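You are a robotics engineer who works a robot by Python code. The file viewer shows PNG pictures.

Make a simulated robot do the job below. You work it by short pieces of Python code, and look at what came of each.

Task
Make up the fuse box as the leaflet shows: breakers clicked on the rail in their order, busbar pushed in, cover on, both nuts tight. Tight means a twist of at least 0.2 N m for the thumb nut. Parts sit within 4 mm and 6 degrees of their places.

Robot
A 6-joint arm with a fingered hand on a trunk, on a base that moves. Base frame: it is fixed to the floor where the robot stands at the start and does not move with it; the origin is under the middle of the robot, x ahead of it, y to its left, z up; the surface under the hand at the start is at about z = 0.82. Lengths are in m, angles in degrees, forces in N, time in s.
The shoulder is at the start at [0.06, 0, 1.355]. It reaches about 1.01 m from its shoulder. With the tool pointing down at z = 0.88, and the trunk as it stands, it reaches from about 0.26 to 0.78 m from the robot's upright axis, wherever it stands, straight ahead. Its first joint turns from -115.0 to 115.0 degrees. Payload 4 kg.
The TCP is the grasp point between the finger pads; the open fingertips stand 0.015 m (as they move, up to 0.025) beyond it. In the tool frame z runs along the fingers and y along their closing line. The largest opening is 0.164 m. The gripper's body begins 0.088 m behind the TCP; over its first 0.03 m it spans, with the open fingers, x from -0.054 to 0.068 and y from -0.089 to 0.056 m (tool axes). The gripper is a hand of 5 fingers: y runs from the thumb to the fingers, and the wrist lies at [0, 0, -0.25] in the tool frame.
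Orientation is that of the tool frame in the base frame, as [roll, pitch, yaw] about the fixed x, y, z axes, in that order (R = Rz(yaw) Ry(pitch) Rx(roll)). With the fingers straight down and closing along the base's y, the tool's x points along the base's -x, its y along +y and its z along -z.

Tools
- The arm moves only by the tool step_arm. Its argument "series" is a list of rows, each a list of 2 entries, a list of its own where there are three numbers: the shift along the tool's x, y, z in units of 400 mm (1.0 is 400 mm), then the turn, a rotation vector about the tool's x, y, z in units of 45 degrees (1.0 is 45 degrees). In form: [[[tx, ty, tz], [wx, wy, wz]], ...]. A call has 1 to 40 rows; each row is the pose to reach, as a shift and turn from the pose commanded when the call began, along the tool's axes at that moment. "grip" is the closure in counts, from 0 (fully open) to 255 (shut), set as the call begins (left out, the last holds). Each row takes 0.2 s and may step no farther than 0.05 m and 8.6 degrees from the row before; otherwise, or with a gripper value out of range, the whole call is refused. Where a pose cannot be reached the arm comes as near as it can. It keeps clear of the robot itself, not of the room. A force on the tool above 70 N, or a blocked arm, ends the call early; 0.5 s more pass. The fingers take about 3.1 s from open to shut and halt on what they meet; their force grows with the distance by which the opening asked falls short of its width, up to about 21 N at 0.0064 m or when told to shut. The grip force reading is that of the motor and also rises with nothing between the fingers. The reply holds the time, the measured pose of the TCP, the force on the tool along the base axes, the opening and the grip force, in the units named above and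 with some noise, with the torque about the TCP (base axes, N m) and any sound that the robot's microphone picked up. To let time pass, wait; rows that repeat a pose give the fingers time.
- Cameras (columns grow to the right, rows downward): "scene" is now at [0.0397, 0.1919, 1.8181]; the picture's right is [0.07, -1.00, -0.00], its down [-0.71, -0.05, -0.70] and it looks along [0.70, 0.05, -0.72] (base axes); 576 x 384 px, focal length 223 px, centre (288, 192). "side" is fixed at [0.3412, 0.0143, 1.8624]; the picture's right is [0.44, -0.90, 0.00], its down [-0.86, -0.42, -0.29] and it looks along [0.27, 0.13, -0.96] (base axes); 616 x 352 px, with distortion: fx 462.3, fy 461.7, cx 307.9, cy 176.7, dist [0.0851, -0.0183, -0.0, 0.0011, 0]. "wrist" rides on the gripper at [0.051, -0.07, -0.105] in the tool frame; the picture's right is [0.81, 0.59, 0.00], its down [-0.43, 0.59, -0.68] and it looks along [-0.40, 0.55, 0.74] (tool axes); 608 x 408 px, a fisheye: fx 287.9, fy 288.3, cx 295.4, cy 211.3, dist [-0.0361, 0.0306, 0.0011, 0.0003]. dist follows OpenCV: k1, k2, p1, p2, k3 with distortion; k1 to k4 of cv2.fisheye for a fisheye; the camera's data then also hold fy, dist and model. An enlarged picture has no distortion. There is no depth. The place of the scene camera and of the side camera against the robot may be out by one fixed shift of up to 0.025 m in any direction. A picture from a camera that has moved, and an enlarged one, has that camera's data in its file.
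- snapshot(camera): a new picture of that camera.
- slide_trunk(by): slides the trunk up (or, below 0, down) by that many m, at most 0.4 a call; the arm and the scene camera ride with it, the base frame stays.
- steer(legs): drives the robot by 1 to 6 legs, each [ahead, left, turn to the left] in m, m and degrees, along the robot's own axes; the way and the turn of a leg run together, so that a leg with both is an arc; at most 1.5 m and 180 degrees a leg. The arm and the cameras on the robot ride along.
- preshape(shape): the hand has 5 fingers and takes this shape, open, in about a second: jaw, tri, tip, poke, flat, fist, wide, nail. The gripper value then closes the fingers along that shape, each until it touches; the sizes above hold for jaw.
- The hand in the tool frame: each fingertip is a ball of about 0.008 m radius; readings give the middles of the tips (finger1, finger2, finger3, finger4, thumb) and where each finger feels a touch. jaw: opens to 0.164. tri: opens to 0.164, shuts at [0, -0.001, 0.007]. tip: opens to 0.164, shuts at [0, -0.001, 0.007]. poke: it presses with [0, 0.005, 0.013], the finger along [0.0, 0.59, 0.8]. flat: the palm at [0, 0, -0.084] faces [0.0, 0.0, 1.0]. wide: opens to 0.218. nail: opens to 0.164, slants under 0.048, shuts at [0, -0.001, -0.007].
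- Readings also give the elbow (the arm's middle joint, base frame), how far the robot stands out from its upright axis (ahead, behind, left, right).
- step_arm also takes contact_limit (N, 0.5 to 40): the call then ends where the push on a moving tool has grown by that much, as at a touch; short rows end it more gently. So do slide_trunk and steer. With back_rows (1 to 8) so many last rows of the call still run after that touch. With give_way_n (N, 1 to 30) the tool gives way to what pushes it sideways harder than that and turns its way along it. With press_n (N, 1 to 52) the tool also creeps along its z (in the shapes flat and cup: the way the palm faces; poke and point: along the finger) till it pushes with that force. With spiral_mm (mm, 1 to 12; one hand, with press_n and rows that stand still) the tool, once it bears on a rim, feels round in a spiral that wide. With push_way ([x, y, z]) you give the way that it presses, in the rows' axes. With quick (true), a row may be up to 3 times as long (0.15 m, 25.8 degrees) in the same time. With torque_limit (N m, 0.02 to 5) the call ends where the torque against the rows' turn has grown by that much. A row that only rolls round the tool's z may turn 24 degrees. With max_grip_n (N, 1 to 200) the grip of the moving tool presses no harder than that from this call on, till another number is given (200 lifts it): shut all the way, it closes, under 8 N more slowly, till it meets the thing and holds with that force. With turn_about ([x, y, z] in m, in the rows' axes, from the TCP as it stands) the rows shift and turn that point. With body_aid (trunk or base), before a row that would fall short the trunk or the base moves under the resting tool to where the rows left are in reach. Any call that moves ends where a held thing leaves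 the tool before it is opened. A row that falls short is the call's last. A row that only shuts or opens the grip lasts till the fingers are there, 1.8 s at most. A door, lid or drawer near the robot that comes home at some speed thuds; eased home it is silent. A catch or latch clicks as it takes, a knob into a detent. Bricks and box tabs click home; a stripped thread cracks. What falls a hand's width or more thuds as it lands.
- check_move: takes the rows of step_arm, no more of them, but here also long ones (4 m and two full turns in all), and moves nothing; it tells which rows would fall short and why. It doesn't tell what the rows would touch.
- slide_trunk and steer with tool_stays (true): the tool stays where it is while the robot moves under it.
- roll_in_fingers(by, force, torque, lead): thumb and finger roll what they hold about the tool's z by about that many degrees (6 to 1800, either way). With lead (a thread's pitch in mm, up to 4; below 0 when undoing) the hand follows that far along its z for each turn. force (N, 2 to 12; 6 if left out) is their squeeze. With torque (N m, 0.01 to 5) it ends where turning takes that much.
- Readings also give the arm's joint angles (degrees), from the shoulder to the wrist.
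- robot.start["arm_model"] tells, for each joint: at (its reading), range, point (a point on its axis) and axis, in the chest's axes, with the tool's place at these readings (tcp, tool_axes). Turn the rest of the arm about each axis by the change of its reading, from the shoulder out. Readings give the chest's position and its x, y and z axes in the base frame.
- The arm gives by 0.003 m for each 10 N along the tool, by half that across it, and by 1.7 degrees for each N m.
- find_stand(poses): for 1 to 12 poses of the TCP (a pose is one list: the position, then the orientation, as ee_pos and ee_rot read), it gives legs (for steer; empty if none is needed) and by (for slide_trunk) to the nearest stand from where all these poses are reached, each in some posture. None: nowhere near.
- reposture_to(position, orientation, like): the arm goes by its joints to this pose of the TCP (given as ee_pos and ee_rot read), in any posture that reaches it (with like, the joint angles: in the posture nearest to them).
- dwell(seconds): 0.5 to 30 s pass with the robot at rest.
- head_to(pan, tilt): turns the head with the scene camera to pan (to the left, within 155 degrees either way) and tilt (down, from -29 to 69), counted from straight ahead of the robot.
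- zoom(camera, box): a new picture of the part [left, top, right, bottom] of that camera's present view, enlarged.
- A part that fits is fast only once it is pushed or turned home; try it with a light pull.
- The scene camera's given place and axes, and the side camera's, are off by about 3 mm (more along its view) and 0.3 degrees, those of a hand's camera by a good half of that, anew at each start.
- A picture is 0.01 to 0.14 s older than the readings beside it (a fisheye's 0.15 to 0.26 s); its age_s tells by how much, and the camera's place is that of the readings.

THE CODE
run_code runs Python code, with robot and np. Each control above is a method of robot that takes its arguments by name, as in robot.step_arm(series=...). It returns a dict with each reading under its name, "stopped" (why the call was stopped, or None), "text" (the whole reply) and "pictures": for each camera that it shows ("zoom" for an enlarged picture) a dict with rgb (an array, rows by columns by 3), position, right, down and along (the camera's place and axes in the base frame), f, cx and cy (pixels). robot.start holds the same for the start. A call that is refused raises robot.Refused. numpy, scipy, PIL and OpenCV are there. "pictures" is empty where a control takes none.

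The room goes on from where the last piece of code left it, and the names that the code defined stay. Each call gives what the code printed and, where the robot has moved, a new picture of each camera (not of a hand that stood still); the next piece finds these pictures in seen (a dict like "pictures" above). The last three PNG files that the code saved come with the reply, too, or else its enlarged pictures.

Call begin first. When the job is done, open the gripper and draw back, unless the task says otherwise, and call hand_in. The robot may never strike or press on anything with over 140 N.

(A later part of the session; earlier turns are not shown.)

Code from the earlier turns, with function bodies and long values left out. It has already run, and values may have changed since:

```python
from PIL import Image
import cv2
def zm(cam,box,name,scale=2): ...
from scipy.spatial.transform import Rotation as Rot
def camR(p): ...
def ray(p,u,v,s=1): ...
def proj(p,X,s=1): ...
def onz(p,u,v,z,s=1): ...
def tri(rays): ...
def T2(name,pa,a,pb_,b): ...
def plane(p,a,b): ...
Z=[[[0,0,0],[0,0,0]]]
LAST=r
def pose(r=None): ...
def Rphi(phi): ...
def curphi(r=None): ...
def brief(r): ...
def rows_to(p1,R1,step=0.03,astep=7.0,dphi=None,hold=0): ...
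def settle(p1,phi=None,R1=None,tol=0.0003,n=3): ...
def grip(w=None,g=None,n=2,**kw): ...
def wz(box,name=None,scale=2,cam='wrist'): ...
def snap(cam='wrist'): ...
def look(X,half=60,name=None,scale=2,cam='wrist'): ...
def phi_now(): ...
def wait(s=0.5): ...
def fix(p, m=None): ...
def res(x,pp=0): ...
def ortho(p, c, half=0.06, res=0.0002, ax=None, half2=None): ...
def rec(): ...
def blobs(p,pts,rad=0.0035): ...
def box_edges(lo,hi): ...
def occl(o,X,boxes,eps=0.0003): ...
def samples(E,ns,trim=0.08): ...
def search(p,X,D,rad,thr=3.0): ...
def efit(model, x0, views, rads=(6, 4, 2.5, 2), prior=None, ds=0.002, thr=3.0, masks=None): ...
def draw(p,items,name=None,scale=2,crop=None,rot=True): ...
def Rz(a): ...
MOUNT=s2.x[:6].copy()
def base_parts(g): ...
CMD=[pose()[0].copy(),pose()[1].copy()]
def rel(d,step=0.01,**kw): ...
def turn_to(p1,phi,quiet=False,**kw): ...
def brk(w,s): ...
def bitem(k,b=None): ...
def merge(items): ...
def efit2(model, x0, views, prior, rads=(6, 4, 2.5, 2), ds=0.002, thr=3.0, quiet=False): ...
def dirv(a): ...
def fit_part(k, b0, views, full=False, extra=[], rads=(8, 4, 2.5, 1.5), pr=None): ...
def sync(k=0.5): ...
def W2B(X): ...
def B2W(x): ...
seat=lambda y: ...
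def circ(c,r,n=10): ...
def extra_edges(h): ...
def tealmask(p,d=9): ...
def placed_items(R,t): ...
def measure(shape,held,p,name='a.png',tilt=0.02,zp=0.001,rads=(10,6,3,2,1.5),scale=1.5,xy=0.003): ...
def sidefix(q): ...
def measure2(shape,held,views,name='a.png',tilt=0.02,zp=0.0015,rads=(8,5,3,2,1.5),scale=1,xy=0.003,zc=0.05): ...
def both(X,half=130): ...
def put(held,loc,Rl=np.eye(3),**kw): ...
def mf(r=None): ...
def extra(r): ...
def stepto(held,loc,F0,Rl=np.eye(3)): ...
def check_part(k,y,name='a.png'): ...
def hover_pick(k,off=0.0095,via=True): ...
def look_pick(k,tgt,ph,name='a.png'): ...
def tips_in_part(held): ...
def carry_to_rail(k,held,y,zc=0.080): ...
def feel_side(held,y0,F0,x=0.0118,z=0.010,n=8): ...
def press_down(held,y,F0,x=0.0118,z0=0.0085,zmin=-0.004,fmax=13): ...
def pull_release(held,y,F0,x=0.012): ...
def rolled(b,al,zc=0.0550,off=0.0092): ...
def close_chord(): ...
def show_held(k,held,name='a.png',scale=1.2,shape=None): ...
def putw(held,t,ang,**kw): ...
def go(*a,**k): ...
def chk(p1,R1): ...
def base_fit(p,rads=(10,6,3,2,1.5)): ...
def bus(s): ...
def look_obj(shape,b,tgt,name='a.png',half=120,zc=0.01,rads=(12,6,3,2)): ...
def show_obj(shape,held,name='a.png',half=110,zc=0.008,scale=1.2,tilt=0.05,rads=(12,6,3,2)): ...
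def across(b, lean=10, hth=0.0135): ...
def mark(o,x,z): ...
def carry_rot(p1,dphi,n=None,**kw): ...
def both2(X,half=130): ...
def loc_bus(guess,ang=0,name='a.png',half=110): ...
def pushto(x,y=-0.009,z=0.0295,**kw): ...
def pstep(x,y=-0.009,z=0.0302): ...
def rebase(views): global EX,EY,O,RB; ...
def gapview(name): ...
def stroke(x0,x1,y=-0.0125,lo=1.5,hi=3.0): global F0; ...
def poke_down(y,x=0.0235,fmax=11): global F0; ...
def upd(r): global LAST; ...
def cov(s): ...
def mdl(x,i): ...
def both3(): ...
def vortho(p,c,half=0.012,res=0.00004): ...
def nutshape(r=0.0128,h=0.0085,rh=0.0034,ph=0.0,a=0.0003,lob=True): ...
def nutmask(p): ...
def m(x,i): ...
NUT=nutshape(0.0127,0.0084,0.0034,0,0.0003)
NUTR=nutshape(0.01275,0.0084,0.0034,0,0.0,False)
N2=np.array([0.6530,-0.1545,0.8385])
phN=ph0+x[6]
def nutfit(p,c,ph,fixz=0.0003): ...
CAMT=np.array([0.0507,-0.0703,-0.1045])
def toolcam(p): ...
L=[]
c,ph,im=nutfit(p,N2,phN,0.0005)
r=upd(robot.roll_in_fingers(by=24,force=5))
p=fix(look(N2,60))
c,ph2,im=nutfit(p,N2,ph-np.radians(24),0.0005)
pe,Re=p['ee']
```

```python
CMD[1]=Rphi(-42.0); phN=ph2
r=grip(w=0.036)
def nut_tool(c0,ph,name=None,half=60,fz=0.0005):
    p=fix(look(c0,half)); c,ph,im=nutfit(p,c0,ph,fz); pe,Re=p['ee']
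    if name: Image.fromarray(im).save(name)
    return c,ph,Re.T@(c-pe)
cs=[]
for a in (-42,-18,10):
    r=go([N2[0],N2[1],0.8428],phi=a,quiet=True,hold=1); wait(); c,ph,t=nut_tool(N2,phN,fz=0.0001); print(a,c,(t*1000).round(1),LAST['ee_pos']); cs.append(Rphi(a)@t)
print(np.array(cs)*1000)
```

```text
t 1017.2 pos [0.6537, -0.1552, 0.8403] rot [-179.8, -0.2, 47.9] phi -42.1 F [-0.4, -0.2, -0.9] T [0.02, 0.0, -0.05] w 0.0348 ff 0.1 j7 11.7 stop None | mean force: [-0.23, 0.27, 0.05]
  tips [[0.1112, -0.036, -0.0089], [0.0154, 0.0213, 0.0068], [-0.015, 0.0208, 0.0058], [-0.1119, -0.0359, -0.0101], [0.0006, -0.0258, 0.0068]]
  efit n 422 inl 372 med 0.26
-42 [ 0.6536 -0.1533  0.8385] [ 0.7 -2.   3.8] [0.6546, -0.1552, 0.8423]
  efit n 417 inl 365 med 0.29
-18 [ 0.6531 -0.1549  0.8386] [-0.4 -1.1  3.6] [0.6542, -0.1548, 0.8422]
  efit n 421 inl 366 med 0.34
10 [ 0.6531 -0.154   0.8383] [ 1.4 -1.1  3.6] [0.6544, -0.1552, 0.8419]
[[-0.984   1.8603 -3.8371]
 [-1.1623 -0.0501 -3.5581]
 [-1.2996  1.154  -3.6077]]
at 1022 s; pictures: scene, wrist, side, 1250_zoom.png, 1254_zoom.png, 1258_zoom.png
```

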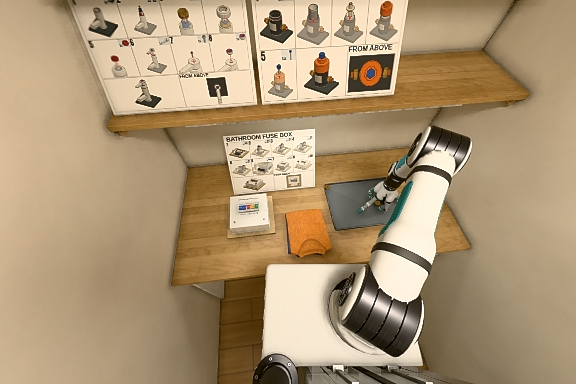

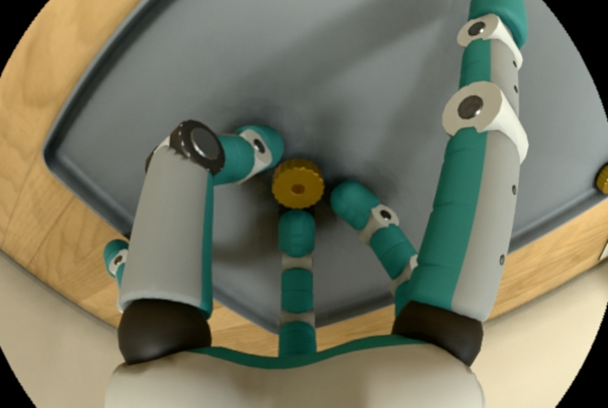

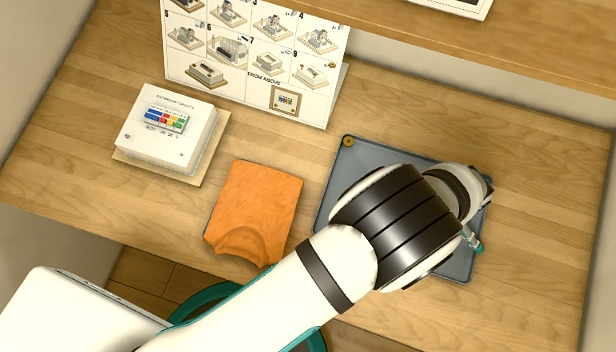

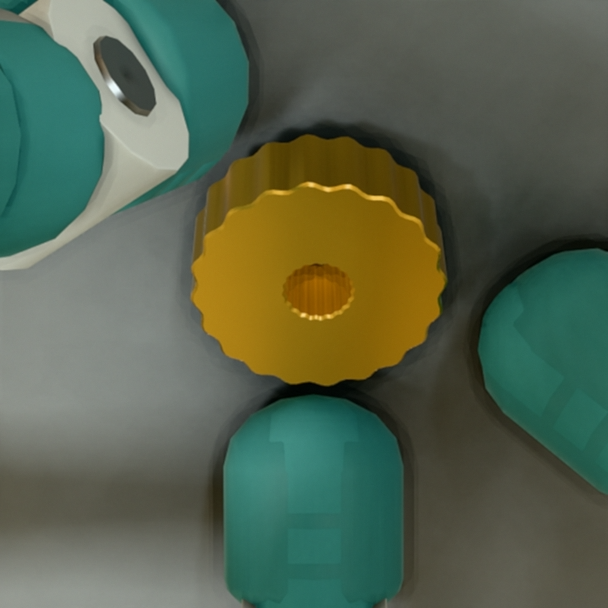

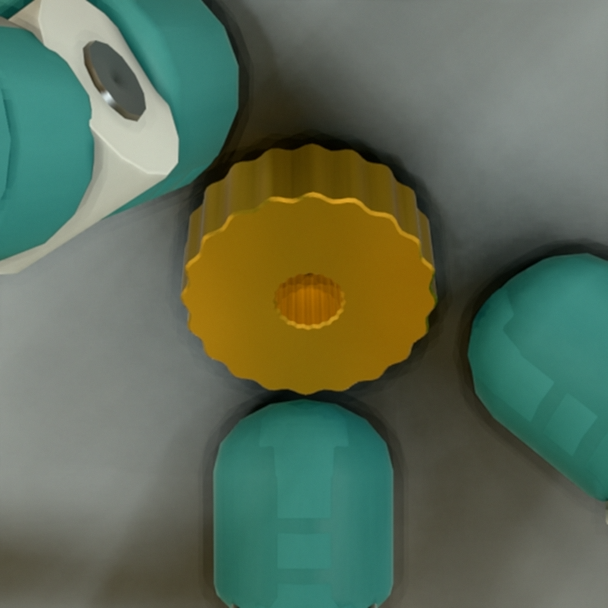

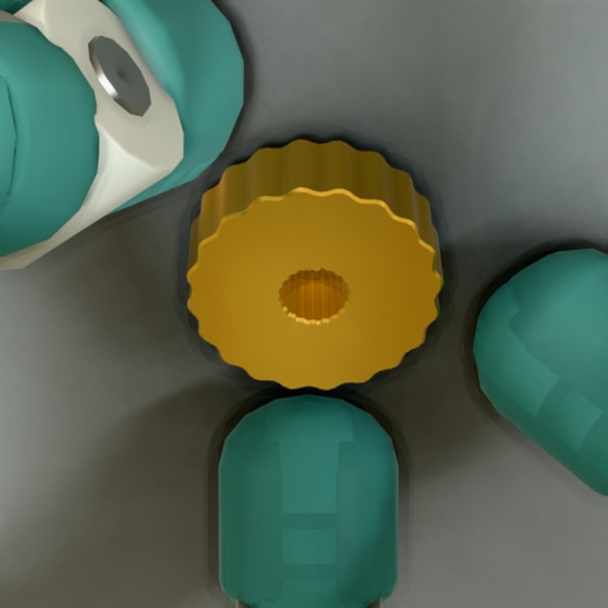

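```python
SAMP=[]
def samp():
    s=snap(); pe,Re=s['ee']; SAMP.append((Re.T@(np.array(s['position'])-pe),Re.T@camR(s))); return s
BOXN=[236,125,356,245]
def tlook(box=BOXN):
    s=samp(); z=wz(box); z['Rrel']=camR(s).T@camR(z); z['cmd']=[CMD[0].copy(),CMD[1].copy()]; return z
def intool(z):
    q=dict(z); q['position']=CAMT+RCT@MOUNT[:3]; q['right'],q['down'],q['along']=(RCT@Rot.from_rotvec(MOUNT[3:6]).as_matrix()@z['Rrel']).T; return q
def inworld(z,pose_=None):
    pe,Re=pose_ or z['cmd']; q=intool(z); R=Re@camR(q); q['position']=pe+Re@q['position']; q['right'],q['down'],q['along']=R.T; return q
zs=[]
for a in (10,-40,-90,-140,-90,-40,10,60,110,60,10,-18):
    r=turn_to([N2[0],N2[1],0.856],a,quiet=True,hold=1) if zs else go([N2[0],N2[1],0.856],quiet=True,hold=1)
    wait(); zs.append(tlook([236,110,356,230]))
RCT=Rot.from_matrix([s[1] for s in SAMP]).mean().as_matrix(); print(RCT.T,np.mean([s[0] for s in SAMP],0),CAMT,MOUNT)
print(np.degrees((Rot.from_matrix(RCT).inv()*Rot.from_matrix([s[1] for s in SAMP])).as_rotvec()).std(0))
for z in zs:
    q=inworld(z); c,ph,im=nutfit(q,N2+[0,0,-0.0005],phN,0.00003); print(round(curphi({'ee_rot':Rot.from_matrix(z['cmd'][1]).as_euler('xyz',degrees=True)}),0),((c-N2)*1000).round(2)); z['c']=c
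Image.fromarray(im).save('a.png')
```

```text
[[ 0.809   0.5878  0.0001]
 [-0.4321  0.5948 -0.6779]
 [-0.3985  0.5484  0.7352]] [ 0.0505 -0.0702 -0.1046] [ 0.0507 -0.0703 -0.1045] [-0.0006  0.0013 -0.0048 -0.001  -0.001   0.0006]
[0.0632 0.087  0.0618]
  efit n 352 inl 294 med 0.46
Traceback (most recent call last):
  File "code118", line 18, in <module>
    q=inworld(z); c,ph,im=nutfit(q,N2+[0,0,-0.0005],phN,0.00003); print(round(curphi({'ee_rot':Rot.from_matrix(z['cmd'][1]).as_euler('xyz',degrees=True)}),0),((c-N2)*1000).round(2)); z['c']=c
                                                                              ~~~~~~^^^^^^^^^^^^^^^^^^^^^^^^^^^^^^^^^^^^^^^^^^^^^^^^^^^^^^^^^^^^^^^^^^^^^^
  File "code11", line 13, in curphi
    R=pose(r)[1]; return np.degrees(np.arctan2(R[1,1],R[0,1]))
      ~~~~^^^
  File "code11", line 9, in pose
    return np.array(r['ee_pos'],float),Rot.from_euler('xyz',r['ee_rot'],degrees=True).as_matrix()
                    ~^^^^^^^^^^
KeyError: 'ee_pos'
at 1050 s; pictures: scene, wrist, side, 1299_zoom.png, 1303_zoom.png, 1307_zoom.png
```

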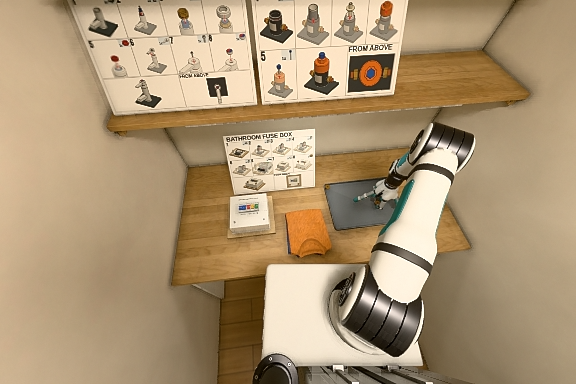

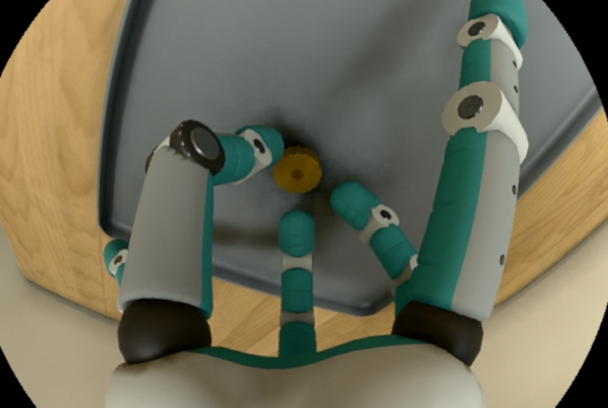

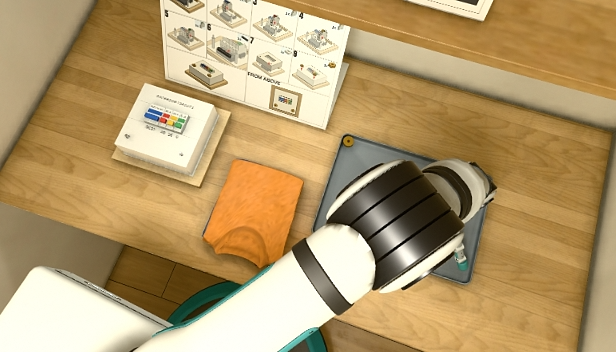

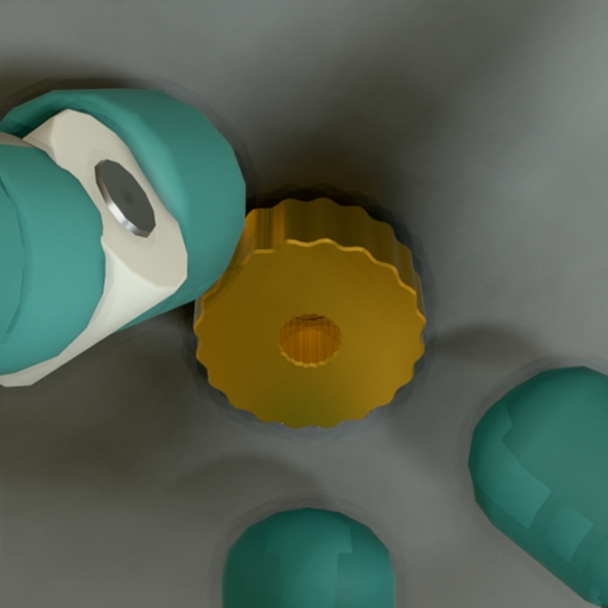

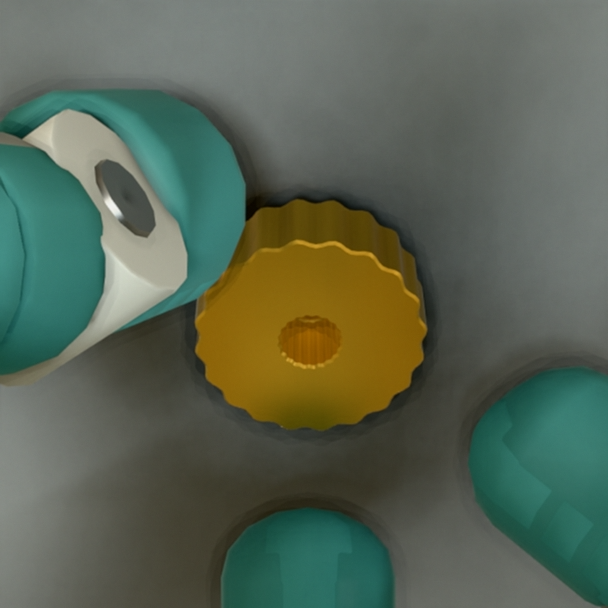

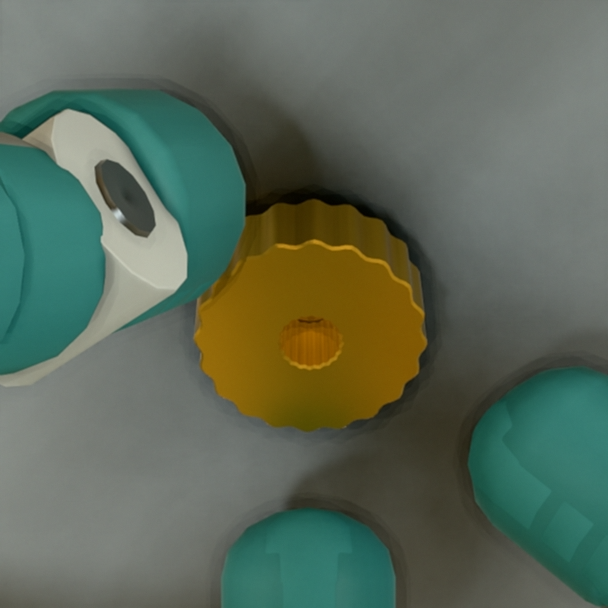

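```python
import io,contextlib
def quiet(f,*a,**k):
    with contextlib.redirect_stdout(io.StringIO()): return f(*a,**k)
A=[];b=[]
for z in zs:
    q=inworld(z); c,ph,im=quiet(nutfit,q,N2+[0,0,-0.0005],phN,0.00003); z['c']=c; pe,Re=z['cmd']; t=Re.T@(c-pe)
    print(round(np.degrees(np.arctan2(Re[1,1],Re[0,1]))),((c-N2)*1000).round(2),(t*1000).round(2))
    A.append(np.c_[np.eye(2),Re[:2,:2]]); b.append((c-N2)[:2]*1000)
k=np.linalg.lstsq(np.vstack(A),np.concatenate(b),rcond=None)[0]; print('nut offset',k[:2],'axis in tool',k[2:],'res',(np.vstack(A)@k-np.concatenate(b)).std())
Image.fromarray(im).save('a.png')
```

```text
10 [-0.03 -0.49 -0.48] [-0.48 -0.12 17.98]
-40 [-0.23 -0.01 -0.48] [-0.15 -0.17 17.98]
-90 [ 0.35 -1.42 -0.48] [ 0.35  1.42 17.98]
-140 [ 0.01  0.09 -0.49] [-0.06 -0.07 17.99]
-90 [ 0.39  0.23 -0.49] [ 0.39 -0.23 17.99]
-40 [ 0.46 -0.89 -0.48] [-0.38  0.92 17.98]
10 [ 0.21 -0.63 -0.48] [-0.66  0.1  17.98]
60 [ 0.24  0.08 -0.49] [-0.17  0.18 17.99]
110 [ 0.07  0.33 -0.48] [-0.17  0.28 17.98]
60 [ 0.95  0.5  -0.49] [-0.58  0.91 17.99]
10 [ 1.19 -0.45 -0.48] [-0.65  1.1  17.98]
-18 [ 0.92 -0.98 -0.48] [-0.65  1.18 17.98]
nut offset [ 0.2469 -0.1831] axis in tool [-0.2075  0.3344] res 0.4357532324163098
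at 1050 s; pictures: a.png
```

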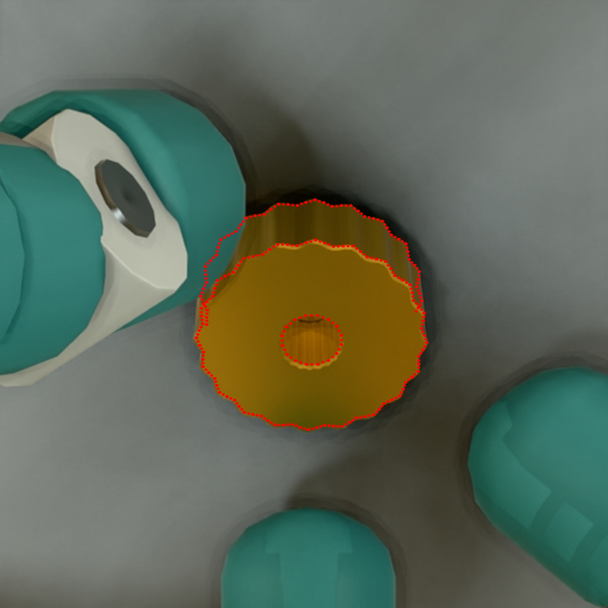

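```python
N2=N2+[0.00025,-0.0002,0]
def nut_in_hand(z=None,t0=None,name='a.png',tilt=0.06,zp=0.001):
    z=z or tlook(); q=intool(z); q['mask']=tealmask(q,7)
    t0=np.array([0,0,0.0028]) if t0 is None else t0; Rf=np.diag([1.,-1,-1])
    best=None
    def mk(shape): return lambda x,i:[(*shape,Rot.from_rotvec([x[3],x[4],0]).as_matrix()@Rz(np.degrees(x[5]))@Rf,t0+x[:3])]
    x=quiet(efit2,mk(NUTR),np.zeros(6),[q],[0.002,0.002,zp,tilt*0.3,tilt*0.3,1e-4],rads=(20,10,6),ds=0.002)
    # lobe phase by trial
    sc=[]
    for a in np.radians(np.arange(0,18,1.5)):
        y=x.copy(); y[5]=a; E,Bx,R,t=mk(NUT)(y,0)[0]; E=np.array(E[:80]); Am=E.mean(1)@R.T+t; D=(E[:,1]-E[:,0]); D=(D/np.linalg.norm(D,axis=1,keepdims=True))@R.T
        tg,n,ok=search(q,Am,D,6,3.0); e=((proj(q,Am[ok])-tg[ok])*n[ok]).sum(1); sc.append(np.minimum(abs(e-np.median(e)),3).mean())
    x[5]=np.radians(1.5*np.argmin(sc)); x0=np.zeros(6); x0[5]=x[5]; x0[:2]=x[:2]
    x=efit2(mk(NUT),x0,[q],[0.002,0.002,zp,tilt,tilt,0.05],rads=(8,5,3,2),ds=0.002)
    it=mk(NUT)(x,0)[0]
    if name: draw(q,[(it,(255,0,0))],name,scale=1.3)
    print('  nut top in tool mm',(it[3]*1000).round(2),'tilt',np.degrees(x[3:5]).round(1),'phase %.1f'%np.degrees(x[5]))
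    return it[2],it[3]
r=go([N2[0],N2[1],0.8415],step=0.005,hold=2,quiet=True); wait(); print(mf(),LAST.get('touch'))
hn=nut_in_hand(name=None)
r=grip(g=255,n=6,max_grip_n=6); wait()
hn=nut_in_hand(name='b.png')
r=rel([0,0,0.04],step=0.006,quiet=True); wait(); brief(LAST)
hn=nut_in_hand()
```

```text
[-0.14  0.15  0.23] None
  efit n 398 inl 375 med 0.25
  nut top in tool mm [ 0.48 -0.4   2.05] tilt [-0.1 -0.1] phase 1.6
t 1053.7 pos [0.6545, -0.155, 0.8408] rot [-179.7, -0.1, 72.4] phi -17.6 F [0.5, -0.7, 0.7] T [0.0, 0.01, -0.02] w 0.0205 ff 6.0 j7 -12.3 stop None | mean force: [0.13, -0.19, 0.04] | touch: [-, [0.0068, 0.0104, 0.007], [-0.0082, 0.0106, 0.007], -, [0.0012, -0.0117, 0.0072]]
  tips [[0.0969, -0.0323, 0.0022], [0.0111, 0.015, 0.0073], [-0.0107, 0.0146, 0.0073], [-0.0943, -0.0317, 0.003], [-0.0001, -0.0176, 0.0067]]
  efit n 240 inl 217 med 0.23
  nut top in tool mm [0.49 0.27 1.98] tilt [-0.2 -0.2] phase 3.8
t 1056.4 pos [0.6545, -0.1558, 0.8798] rot [-179.7, -0.1, 72.4] phi -17.6 F [0.1, 0.8, -0.8] T [-0.01, 0.02, 0.02] w 0.0205 ff 6.2 j7 -12.3 stop None | mean force: [0.07, 0.05, -0.49] | touch: [-, [0.0063, 0.011, 0.0078], [-0.0075, 0.009, 0.0077], -, [0.0004, -0.0114, 0.0068]]
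  efit n 253 inl 234 med 0.25
  nut top in tool mm [0.34 0.47 2.33] tilt [-0.  -0.5] phase 3.9
at 1056 s; pictures: scene, wrist, side, b.png, a.png
```

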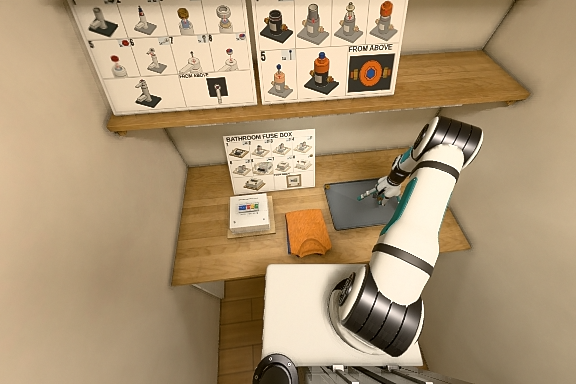

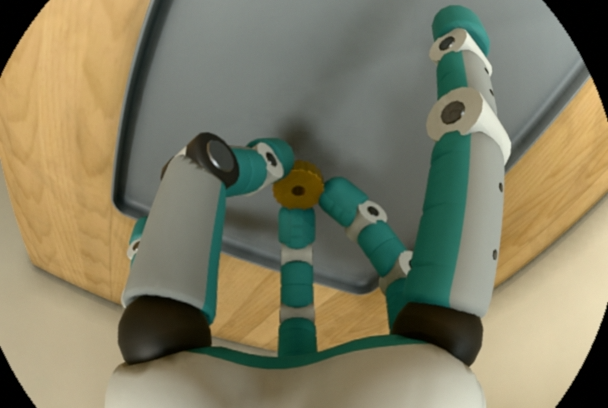

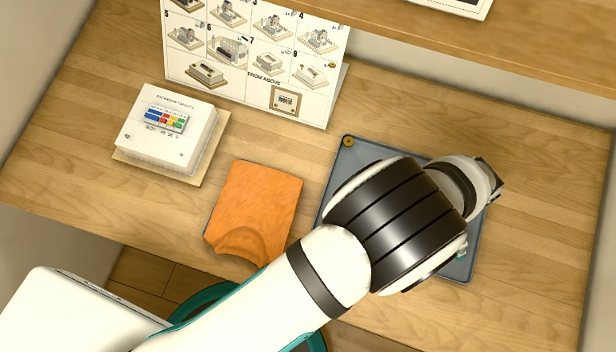

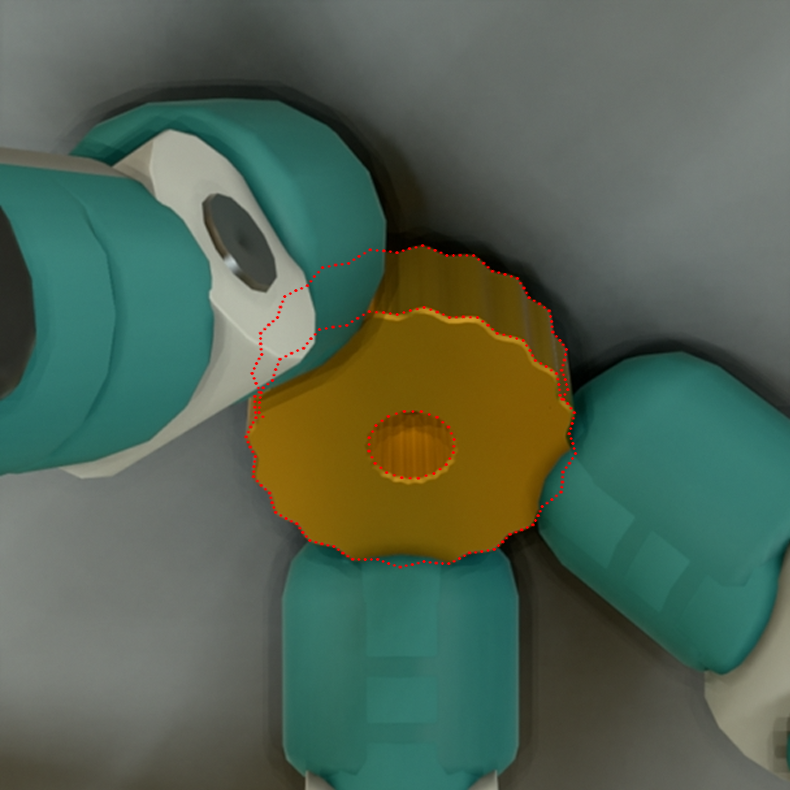

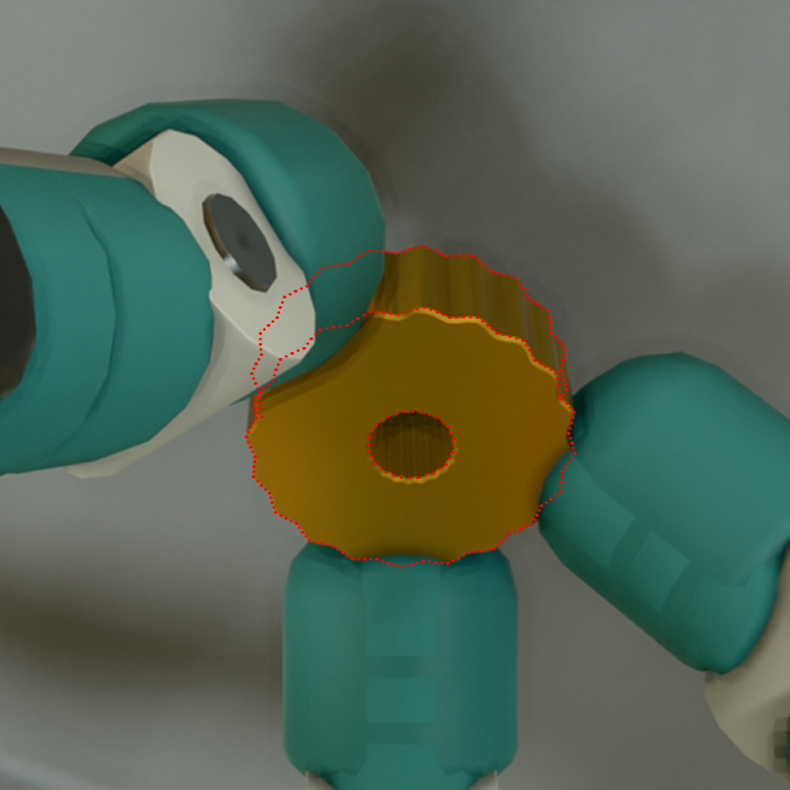

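```python
r=go([0.62,-0.10,0.97],quiet=True,step=0.02)
S1=B2W([-0.0553,0.0642,0.069]); S2=B2W([-0.0553,-0.0642,0.069]); print(S1,S2)
r=go([S1[0],S1[1],0.97],phi=6,quiet=True,step=0.025)
r=go([S1[0],S1[1],0.946],quiet=True,step=0.008,hold=1); wait(); print(sync(0.0)); brief(LAST)
hn=nut_in_hand(name=None)
BOXS=[246,110,346,210]
zs=[]
for a in (6,-46,-98):
    r=go([S1[0],S1[1],0.946],phi=a,quiet=True,hold=1); wait(); zs.append(tlook(BOXS))
def studshape(): return circ([0,0,0],0.0019,12),[]
Image.fromarray(np.hstack([draw(inworld(z),[((*studshape(),np.eye(3),S1),(255,0,0)),((circ([0,0,-0.0127],0.0042,16),[],np.eye(3),S1),(0,0,255))],scale=1) for z in zs])).save('a.png')
```

```text
[0.5196 0.5257 0.9093] [0.5352 0.3983 0.9093]
[-2.1 -0.3  0.4]
t 1066.2 pos [0.517, 0.5241, 0.9463] rot [-179.9, -0.1, 96.1] phi 6.1 F [0.0, -0.7, -0.1] T [0.02, 0.04, 0.01] w 0.0205 ff 6.5 j7 40.5 stop None | mean force: [0.09, -0.25, -0.34] | touch: [-, [0.0068, 0.0108, 0.0069], [-0.0076, 0.0104, 0.0073], -, [0.0, -0.0121, 0.007]]
  efit n 256 inl 192 med 0.49
  nut top in tool mm [0.25 0.76 2.52] tilt [1.2 0.2] phase 4.6
at 1072 s; pictures: scene, wrist, side, a.png
```

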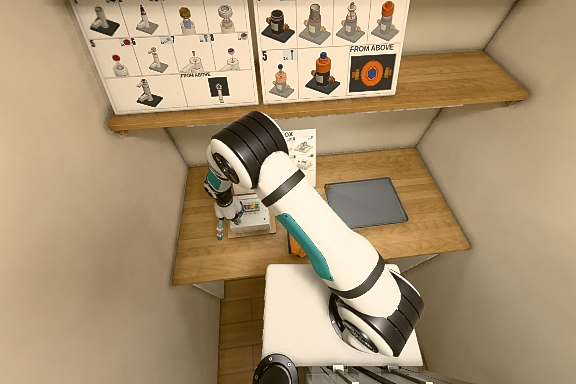

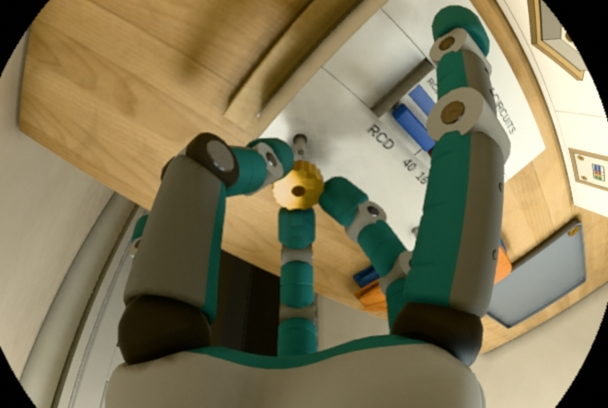

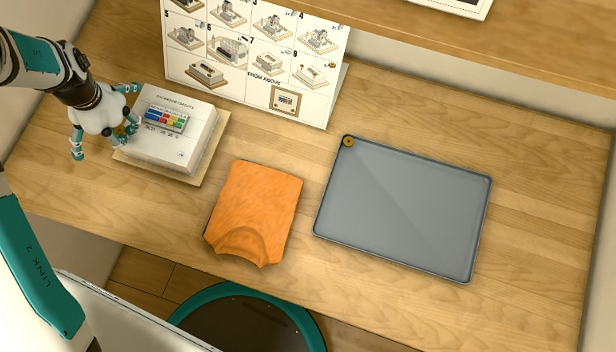

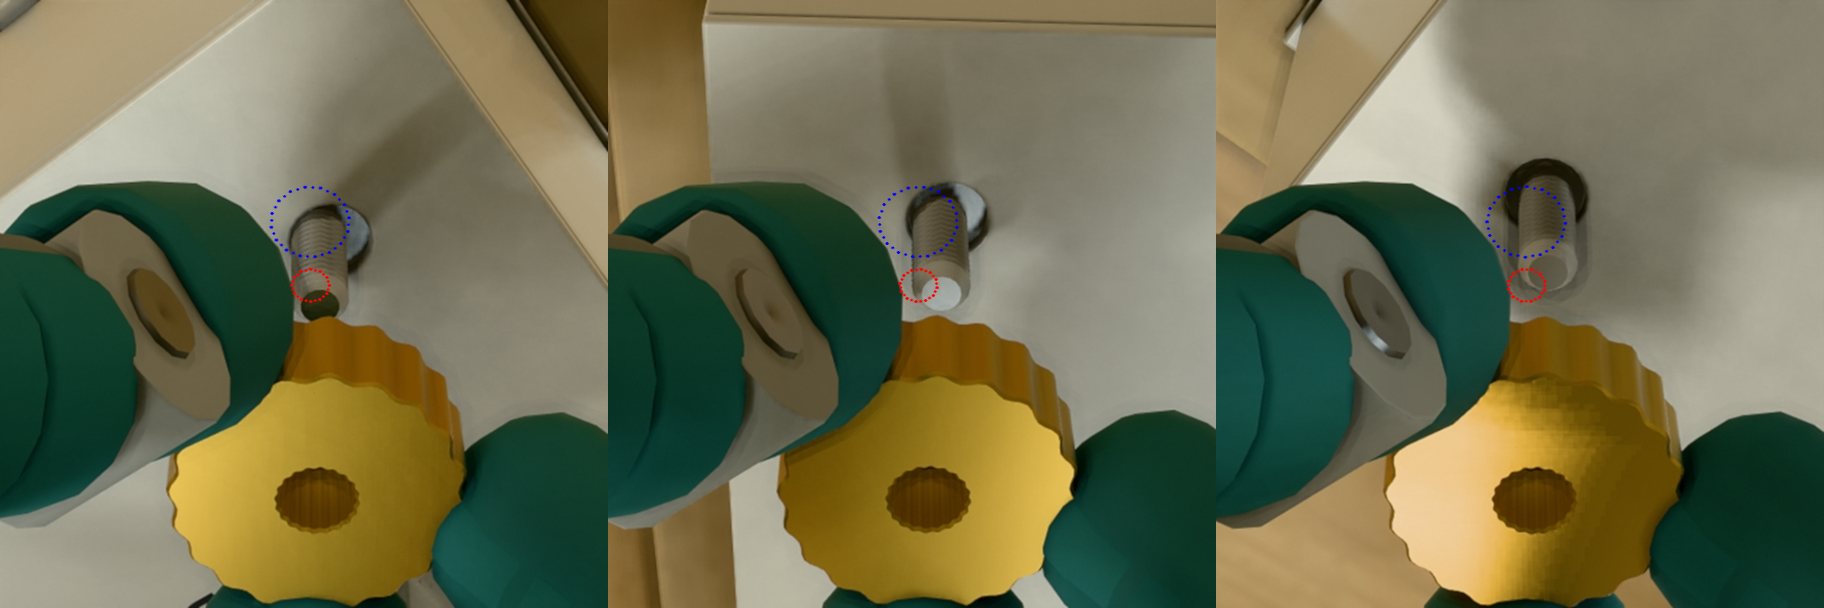

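```python
X,res=tri([ray(inworld(z),*uv) for z,uv in zip(zs,[(320,306),(334,294),(331,271)])]); print(X,(X-S1)*1000,res)
T1=X.copy()
zs=[]
for a in (-98,-46,6):
    r=go([T1[0],T1[1],0.947],phi=a,quiet=True,hold=1); wait(); zs.append(tlook(BOXS)); print(LAST['ee_pos'],LAST['ee_rot'])
def studim(z,T):
    return draw(inworld(z),[((*studshape(),np.eye(3),T),(255,0,0)),((circ([0,0,-0.0127],0.003,16),[],np.eye(3),T),(0,0,255))],scale=2)[300:720,440:820]
Image.fromarray(np.hstack([studim(z,T1) for z in zs])).save('a.png')
```

```text
[0.5221 0.5253 0.9094] [ 2.5895 -0.3804  0.1329] [0.06, 0.21, 0.16]
[0.5202, 0.525, 0.9465] [-179.6, 0.2, -7.9]
[0.521, 0.5256, 0.9474] [-179.6, 0.0, 44.0]
[0.5208, 0.5256, 0.9476] [-179.8, -0.3, 95.9]
at 1079 s; pictures: scene, wrist, side, a.png
```

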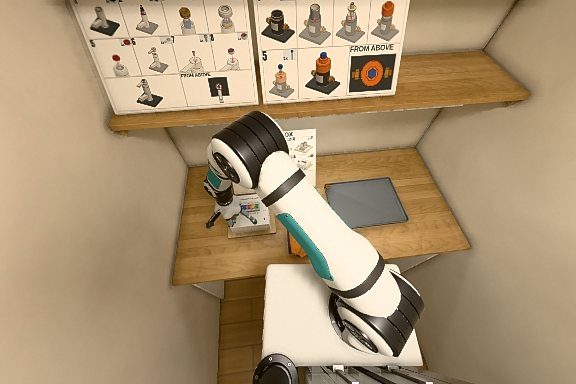

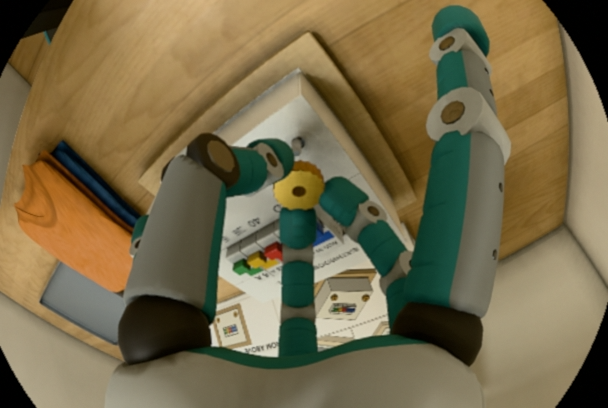

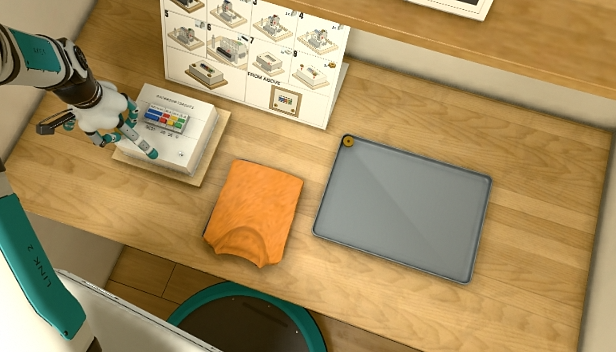

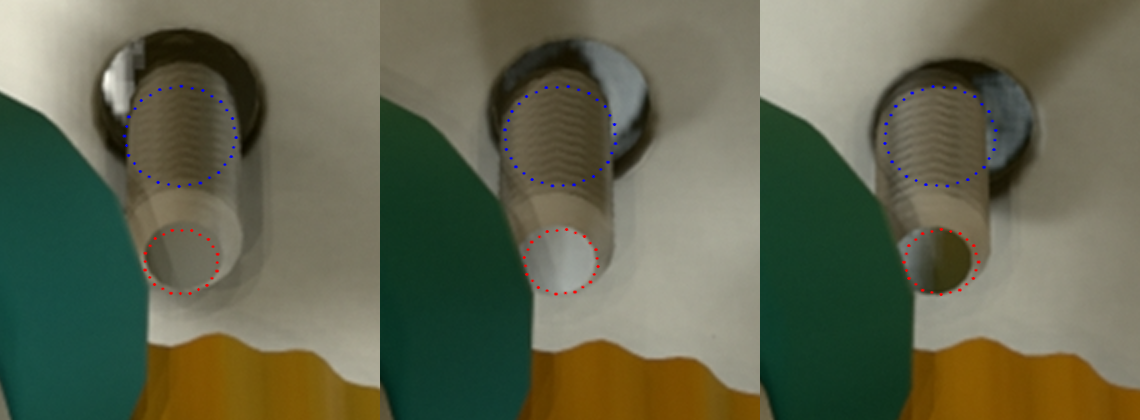

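```python
off=-CMD[1]@np.array([0.0003,0.0004,0])
r=go([T1[0]+off[0],T1[1]+off[1],0.932],step=0.004,hold=1,quiet=True)
F0=mf(wait(1.0)); print(F0)
for z in np.arange(0.930,0.914,-0.001):
    r=go([T1[0]+off[0],T1[1]+off[1],z],hold=4,quiet=True); F=mf()-F0; print(round(z,4),r['ee_pos'],F.round(1),r['ft_torque'],r['gripper_width'])
    if np.abs(F).max()>1.5: break
hn=nut_in_hand()
```

```text
[-0.13  0.26 -0.5 ]
0.93 [0.5202, 0.524, 0.9293] [ 0.4 -0.1  0.1] [0.0, 0.01, -0.01] 0.0209
0.929 [0.5198, 0.5248, 0.9296] [ 0.  -0.3  0.1] [-0.01, 0.0, -0.01] 0.0207
0.928 [0.5197, 0.5248, 0.9293] [ 0.4 -0.3  0.1] [0.03, -0.01, -0.02] 0.0205
0.927 [0.5213, 0.5238, 0.9276] [-0.  -0.5 -0.1] [-0.03, -0.05, 0.04] 0.0194
0.926 [0.5184, 0.5243, 0.9266] [ 0.6 -0.1 -0. ] [-0.03, -0.01, 0.01] 0.0195
0.925 [0.5208, 0.5247, 0.9259] [ 0.2 -0.2 -0. ] [-0.01, -0.04, 0.0] 0.0201
0.924 [0.5197, 0.525, 0.9252] [ 0.  -0.1  0.1] [-0.01, -0.01, -0.01] 0.0194
0.923 [0.5197, 0.525, 0.9252] [-0.2 -0.6  0. ] [0.0, 0.0, -0.01] 0.0194
0.922 [0.5192, 0.5245, 0.9217] [-0.1  0.2 -0.2] [0.01, 0.02, 0.0] 0.0203
0.921 [0.5208, 0.5245, 0.9224] [-0.4  0.  -0.1] [0.01, -0.01, -0.02] 0.0204
0.92 [0.5195, 0.5243, 0.9212] [0.2 0.1 0.2] [0.01, -0.03, 0.0] 0.0204
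0.919 [0.519, 0.5246, 0.9178] [ 0.1 -0.1  0.2] [0.03, 0.04, -0.01] 0.0197
0.918 [0.5205, 0.5247, 0.9181] [-0.8  0.3  0.1] [-0.01, 0.0, -0.03] 0.0198
0.917 [0.5203, 0.5258, 0.917] [-0.3 -0.  -0.4] [0.02, 0.02, -0.03] 0.0191
0.916 [0.5203, 0.5258, 0.917] [-0.4  0.5  0.1] [0.0, 0.0, 0.01] 0.0191
0.915 [0.5205, 0.5247, 0.917] [-0.1  0.3  2.5] [0.04, 0.01, 0.0] 0.0195
  efit n 259 inl 219 med 0.31
  nut top in tool mm [0.47 0.28 2.21] tilt [-0.4  0. ] phase 4.0
at 1099 s; pictures: scene, wrist, side, a.png
```

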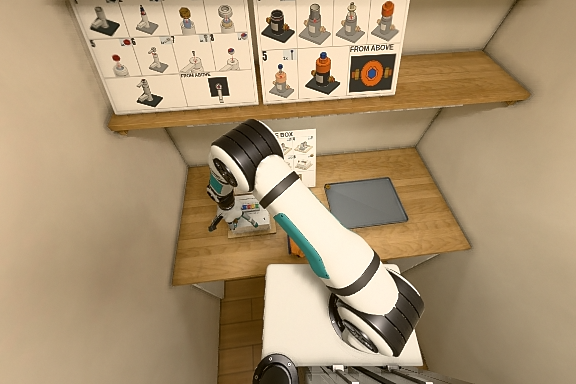

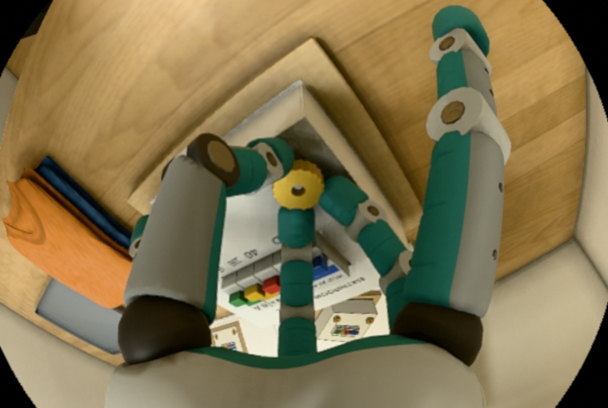

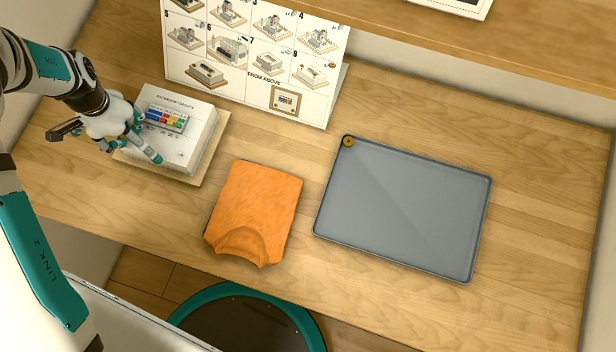

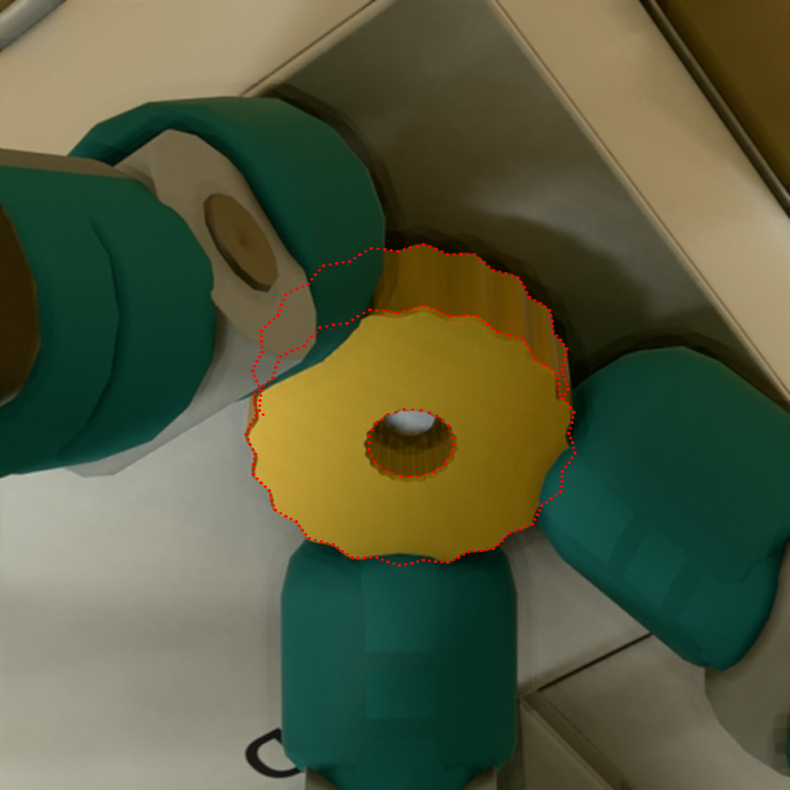

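```python
def ft(n=3):
    T=[];F=[]
    for i in range(n):
        r=wait(0.5); T.append(r['ft_torque']); F.append(mf())
    return np.mean(F,0),np.mean(T,0)
print(ft())
r=go([T1[0],T1[1],0.9147],phi=-98,astep=6,torque_limit=0.15,hold=1)
print(ft())
hn=nut_in_hand()
```

```text
(array([-0.1   ,  0.49  ,  2.0067]), array([-0.01  , -0.0033,  0.0267]))
t 1104.6 pos [0.5197, 0.5258, 0.9158] rot [-179.8, 0.0, -8.0] phi -98.0 F [-0.1, 1.4, 2.5] T [-0.03, -0.02, 0.04] w 0.0196 ff 5.3 j7 144.1 stop None | touch: [-, [0.0067, 0.0112, 0.0069], [-0.0073, 0.0098, 0.0068], -, [0.0, -0.0115, 0.0075]]
     meas-cmd mm [-2.4  0.5  1.1] [ 0.2 -0.  -0. ]
(array([-0.1633,  1.23  ,  2.9833]), array([-0.03  , -0.0167,  0.0267]))
  efit n 254 inl 204 med 0.52
  nut top in tool mm [0.2  0.5  1.94] tilt [ 0.2 -0.3] phase 4.2
at 1106 s; pictures: scene, wrist, side, a.png
```

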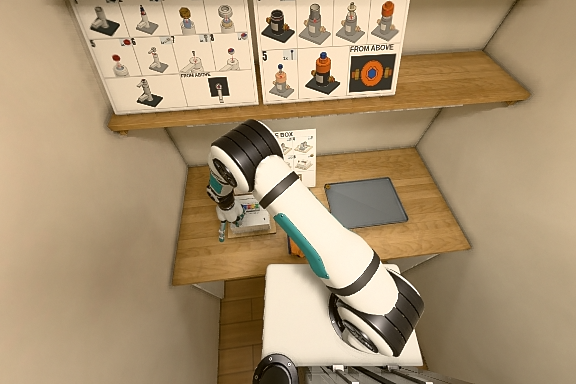

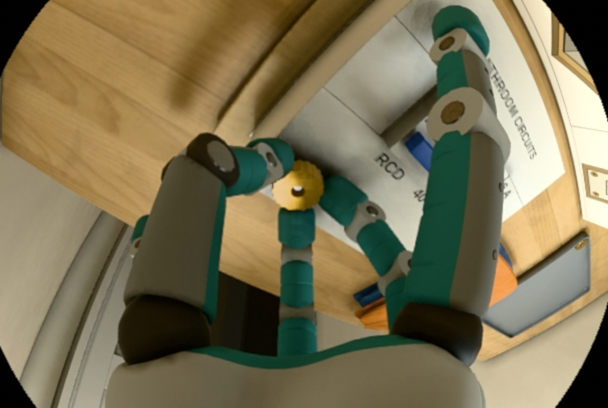

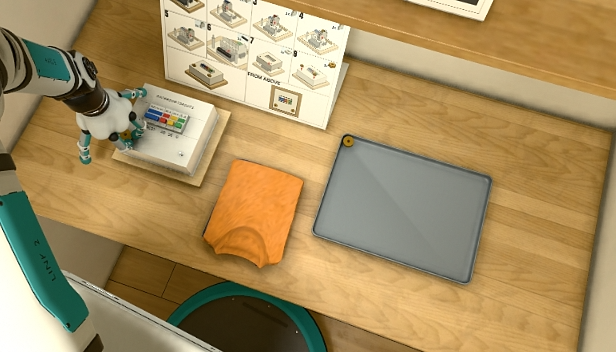

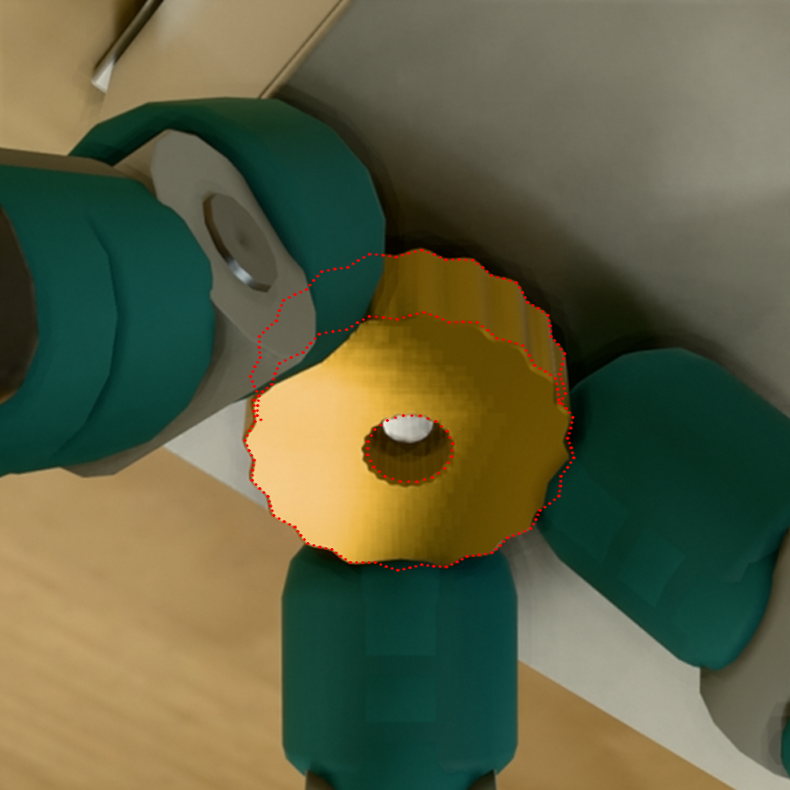

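```python
T1=T1+[0,0.0002,0]
crops=[]
def crop_bore(z=None):
    z=z or tlook([276,168,316,208]); return cv2.resize(z['rgb'],(304,304),interpolation=cv2.INTER_AREA)
def stroke(T,ph0,ph1,z,gn=6,tl=0.15,dz=0.0005,astep=6,show=True):
    upd(robot.step_arm(series=Z*2,grip=int(round(255*(1-0.034/0.164)))))
    r=go([T[0],T[1],z],phi=ph0,astep=8,quiet=True,hold=1); assert not r['stopped']
    Fo=mf(wait(0.5)); assert np.abs(Fo).max()<1.5,Fo
    crops.append(crop_bore())
    r=upd(robot.step_arm(series=Z*4,grip=255,max_grip_n=gn)); Fg=mf(r)
    r=go([T[0],T[1],z-dz],phi=ph1,astep=astep,torque_limit=tl,quiet=True,hold=0)
    st=r['stopped']; F,Tq=ft(2)
    print('phi %.1f'%curphi(),'Fgrip',Fg.round(1),'F',F.round(1),'T',Tq.round(3),'z',LAST['ee_pos'][2],'w',LAST['gripper_width'],'ff',LAST['finger_force'],'touch',[t is not None for t in LAST.get('touch',[])],'stop',st)
    return st,F,Tq
for i in range(3):
    st,F,Tq=stroke(T1,6,-98,0.9155)
    if st or np.abs(F).max()>5: break
Image.fromarray(np.hstack(crops)).save('a.png')
```

```text
phi -98.0 Fgrip [-0.3 -0.2  0.2] F [-0.3  0.5  0.7] T [-0.03  -0.015  0.005] z 0.9147 w 0.0194 ff 5.5 touch [False, True, True, False, True] stop None
phi -97.9 Fgrip [ 0.6 -0.1  0.4] F [ 0.  -0.6 -0.2] T [-0.005 -0.015  0.015] z 0.9146 w 0.0231 ff 5.8 touch [False, True, True, False, True] stop None
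phi -98.0 Fgrip [0.1 0.5 0.7] F [0.2 0.5 0.5] T [-0.005  0.     0.045] z 0.9169 w 0.0223 ff 6.2 touch [False, True, True, False, True] stop None
at 1143 s; pictures: scene, wrist, side, a.png
```

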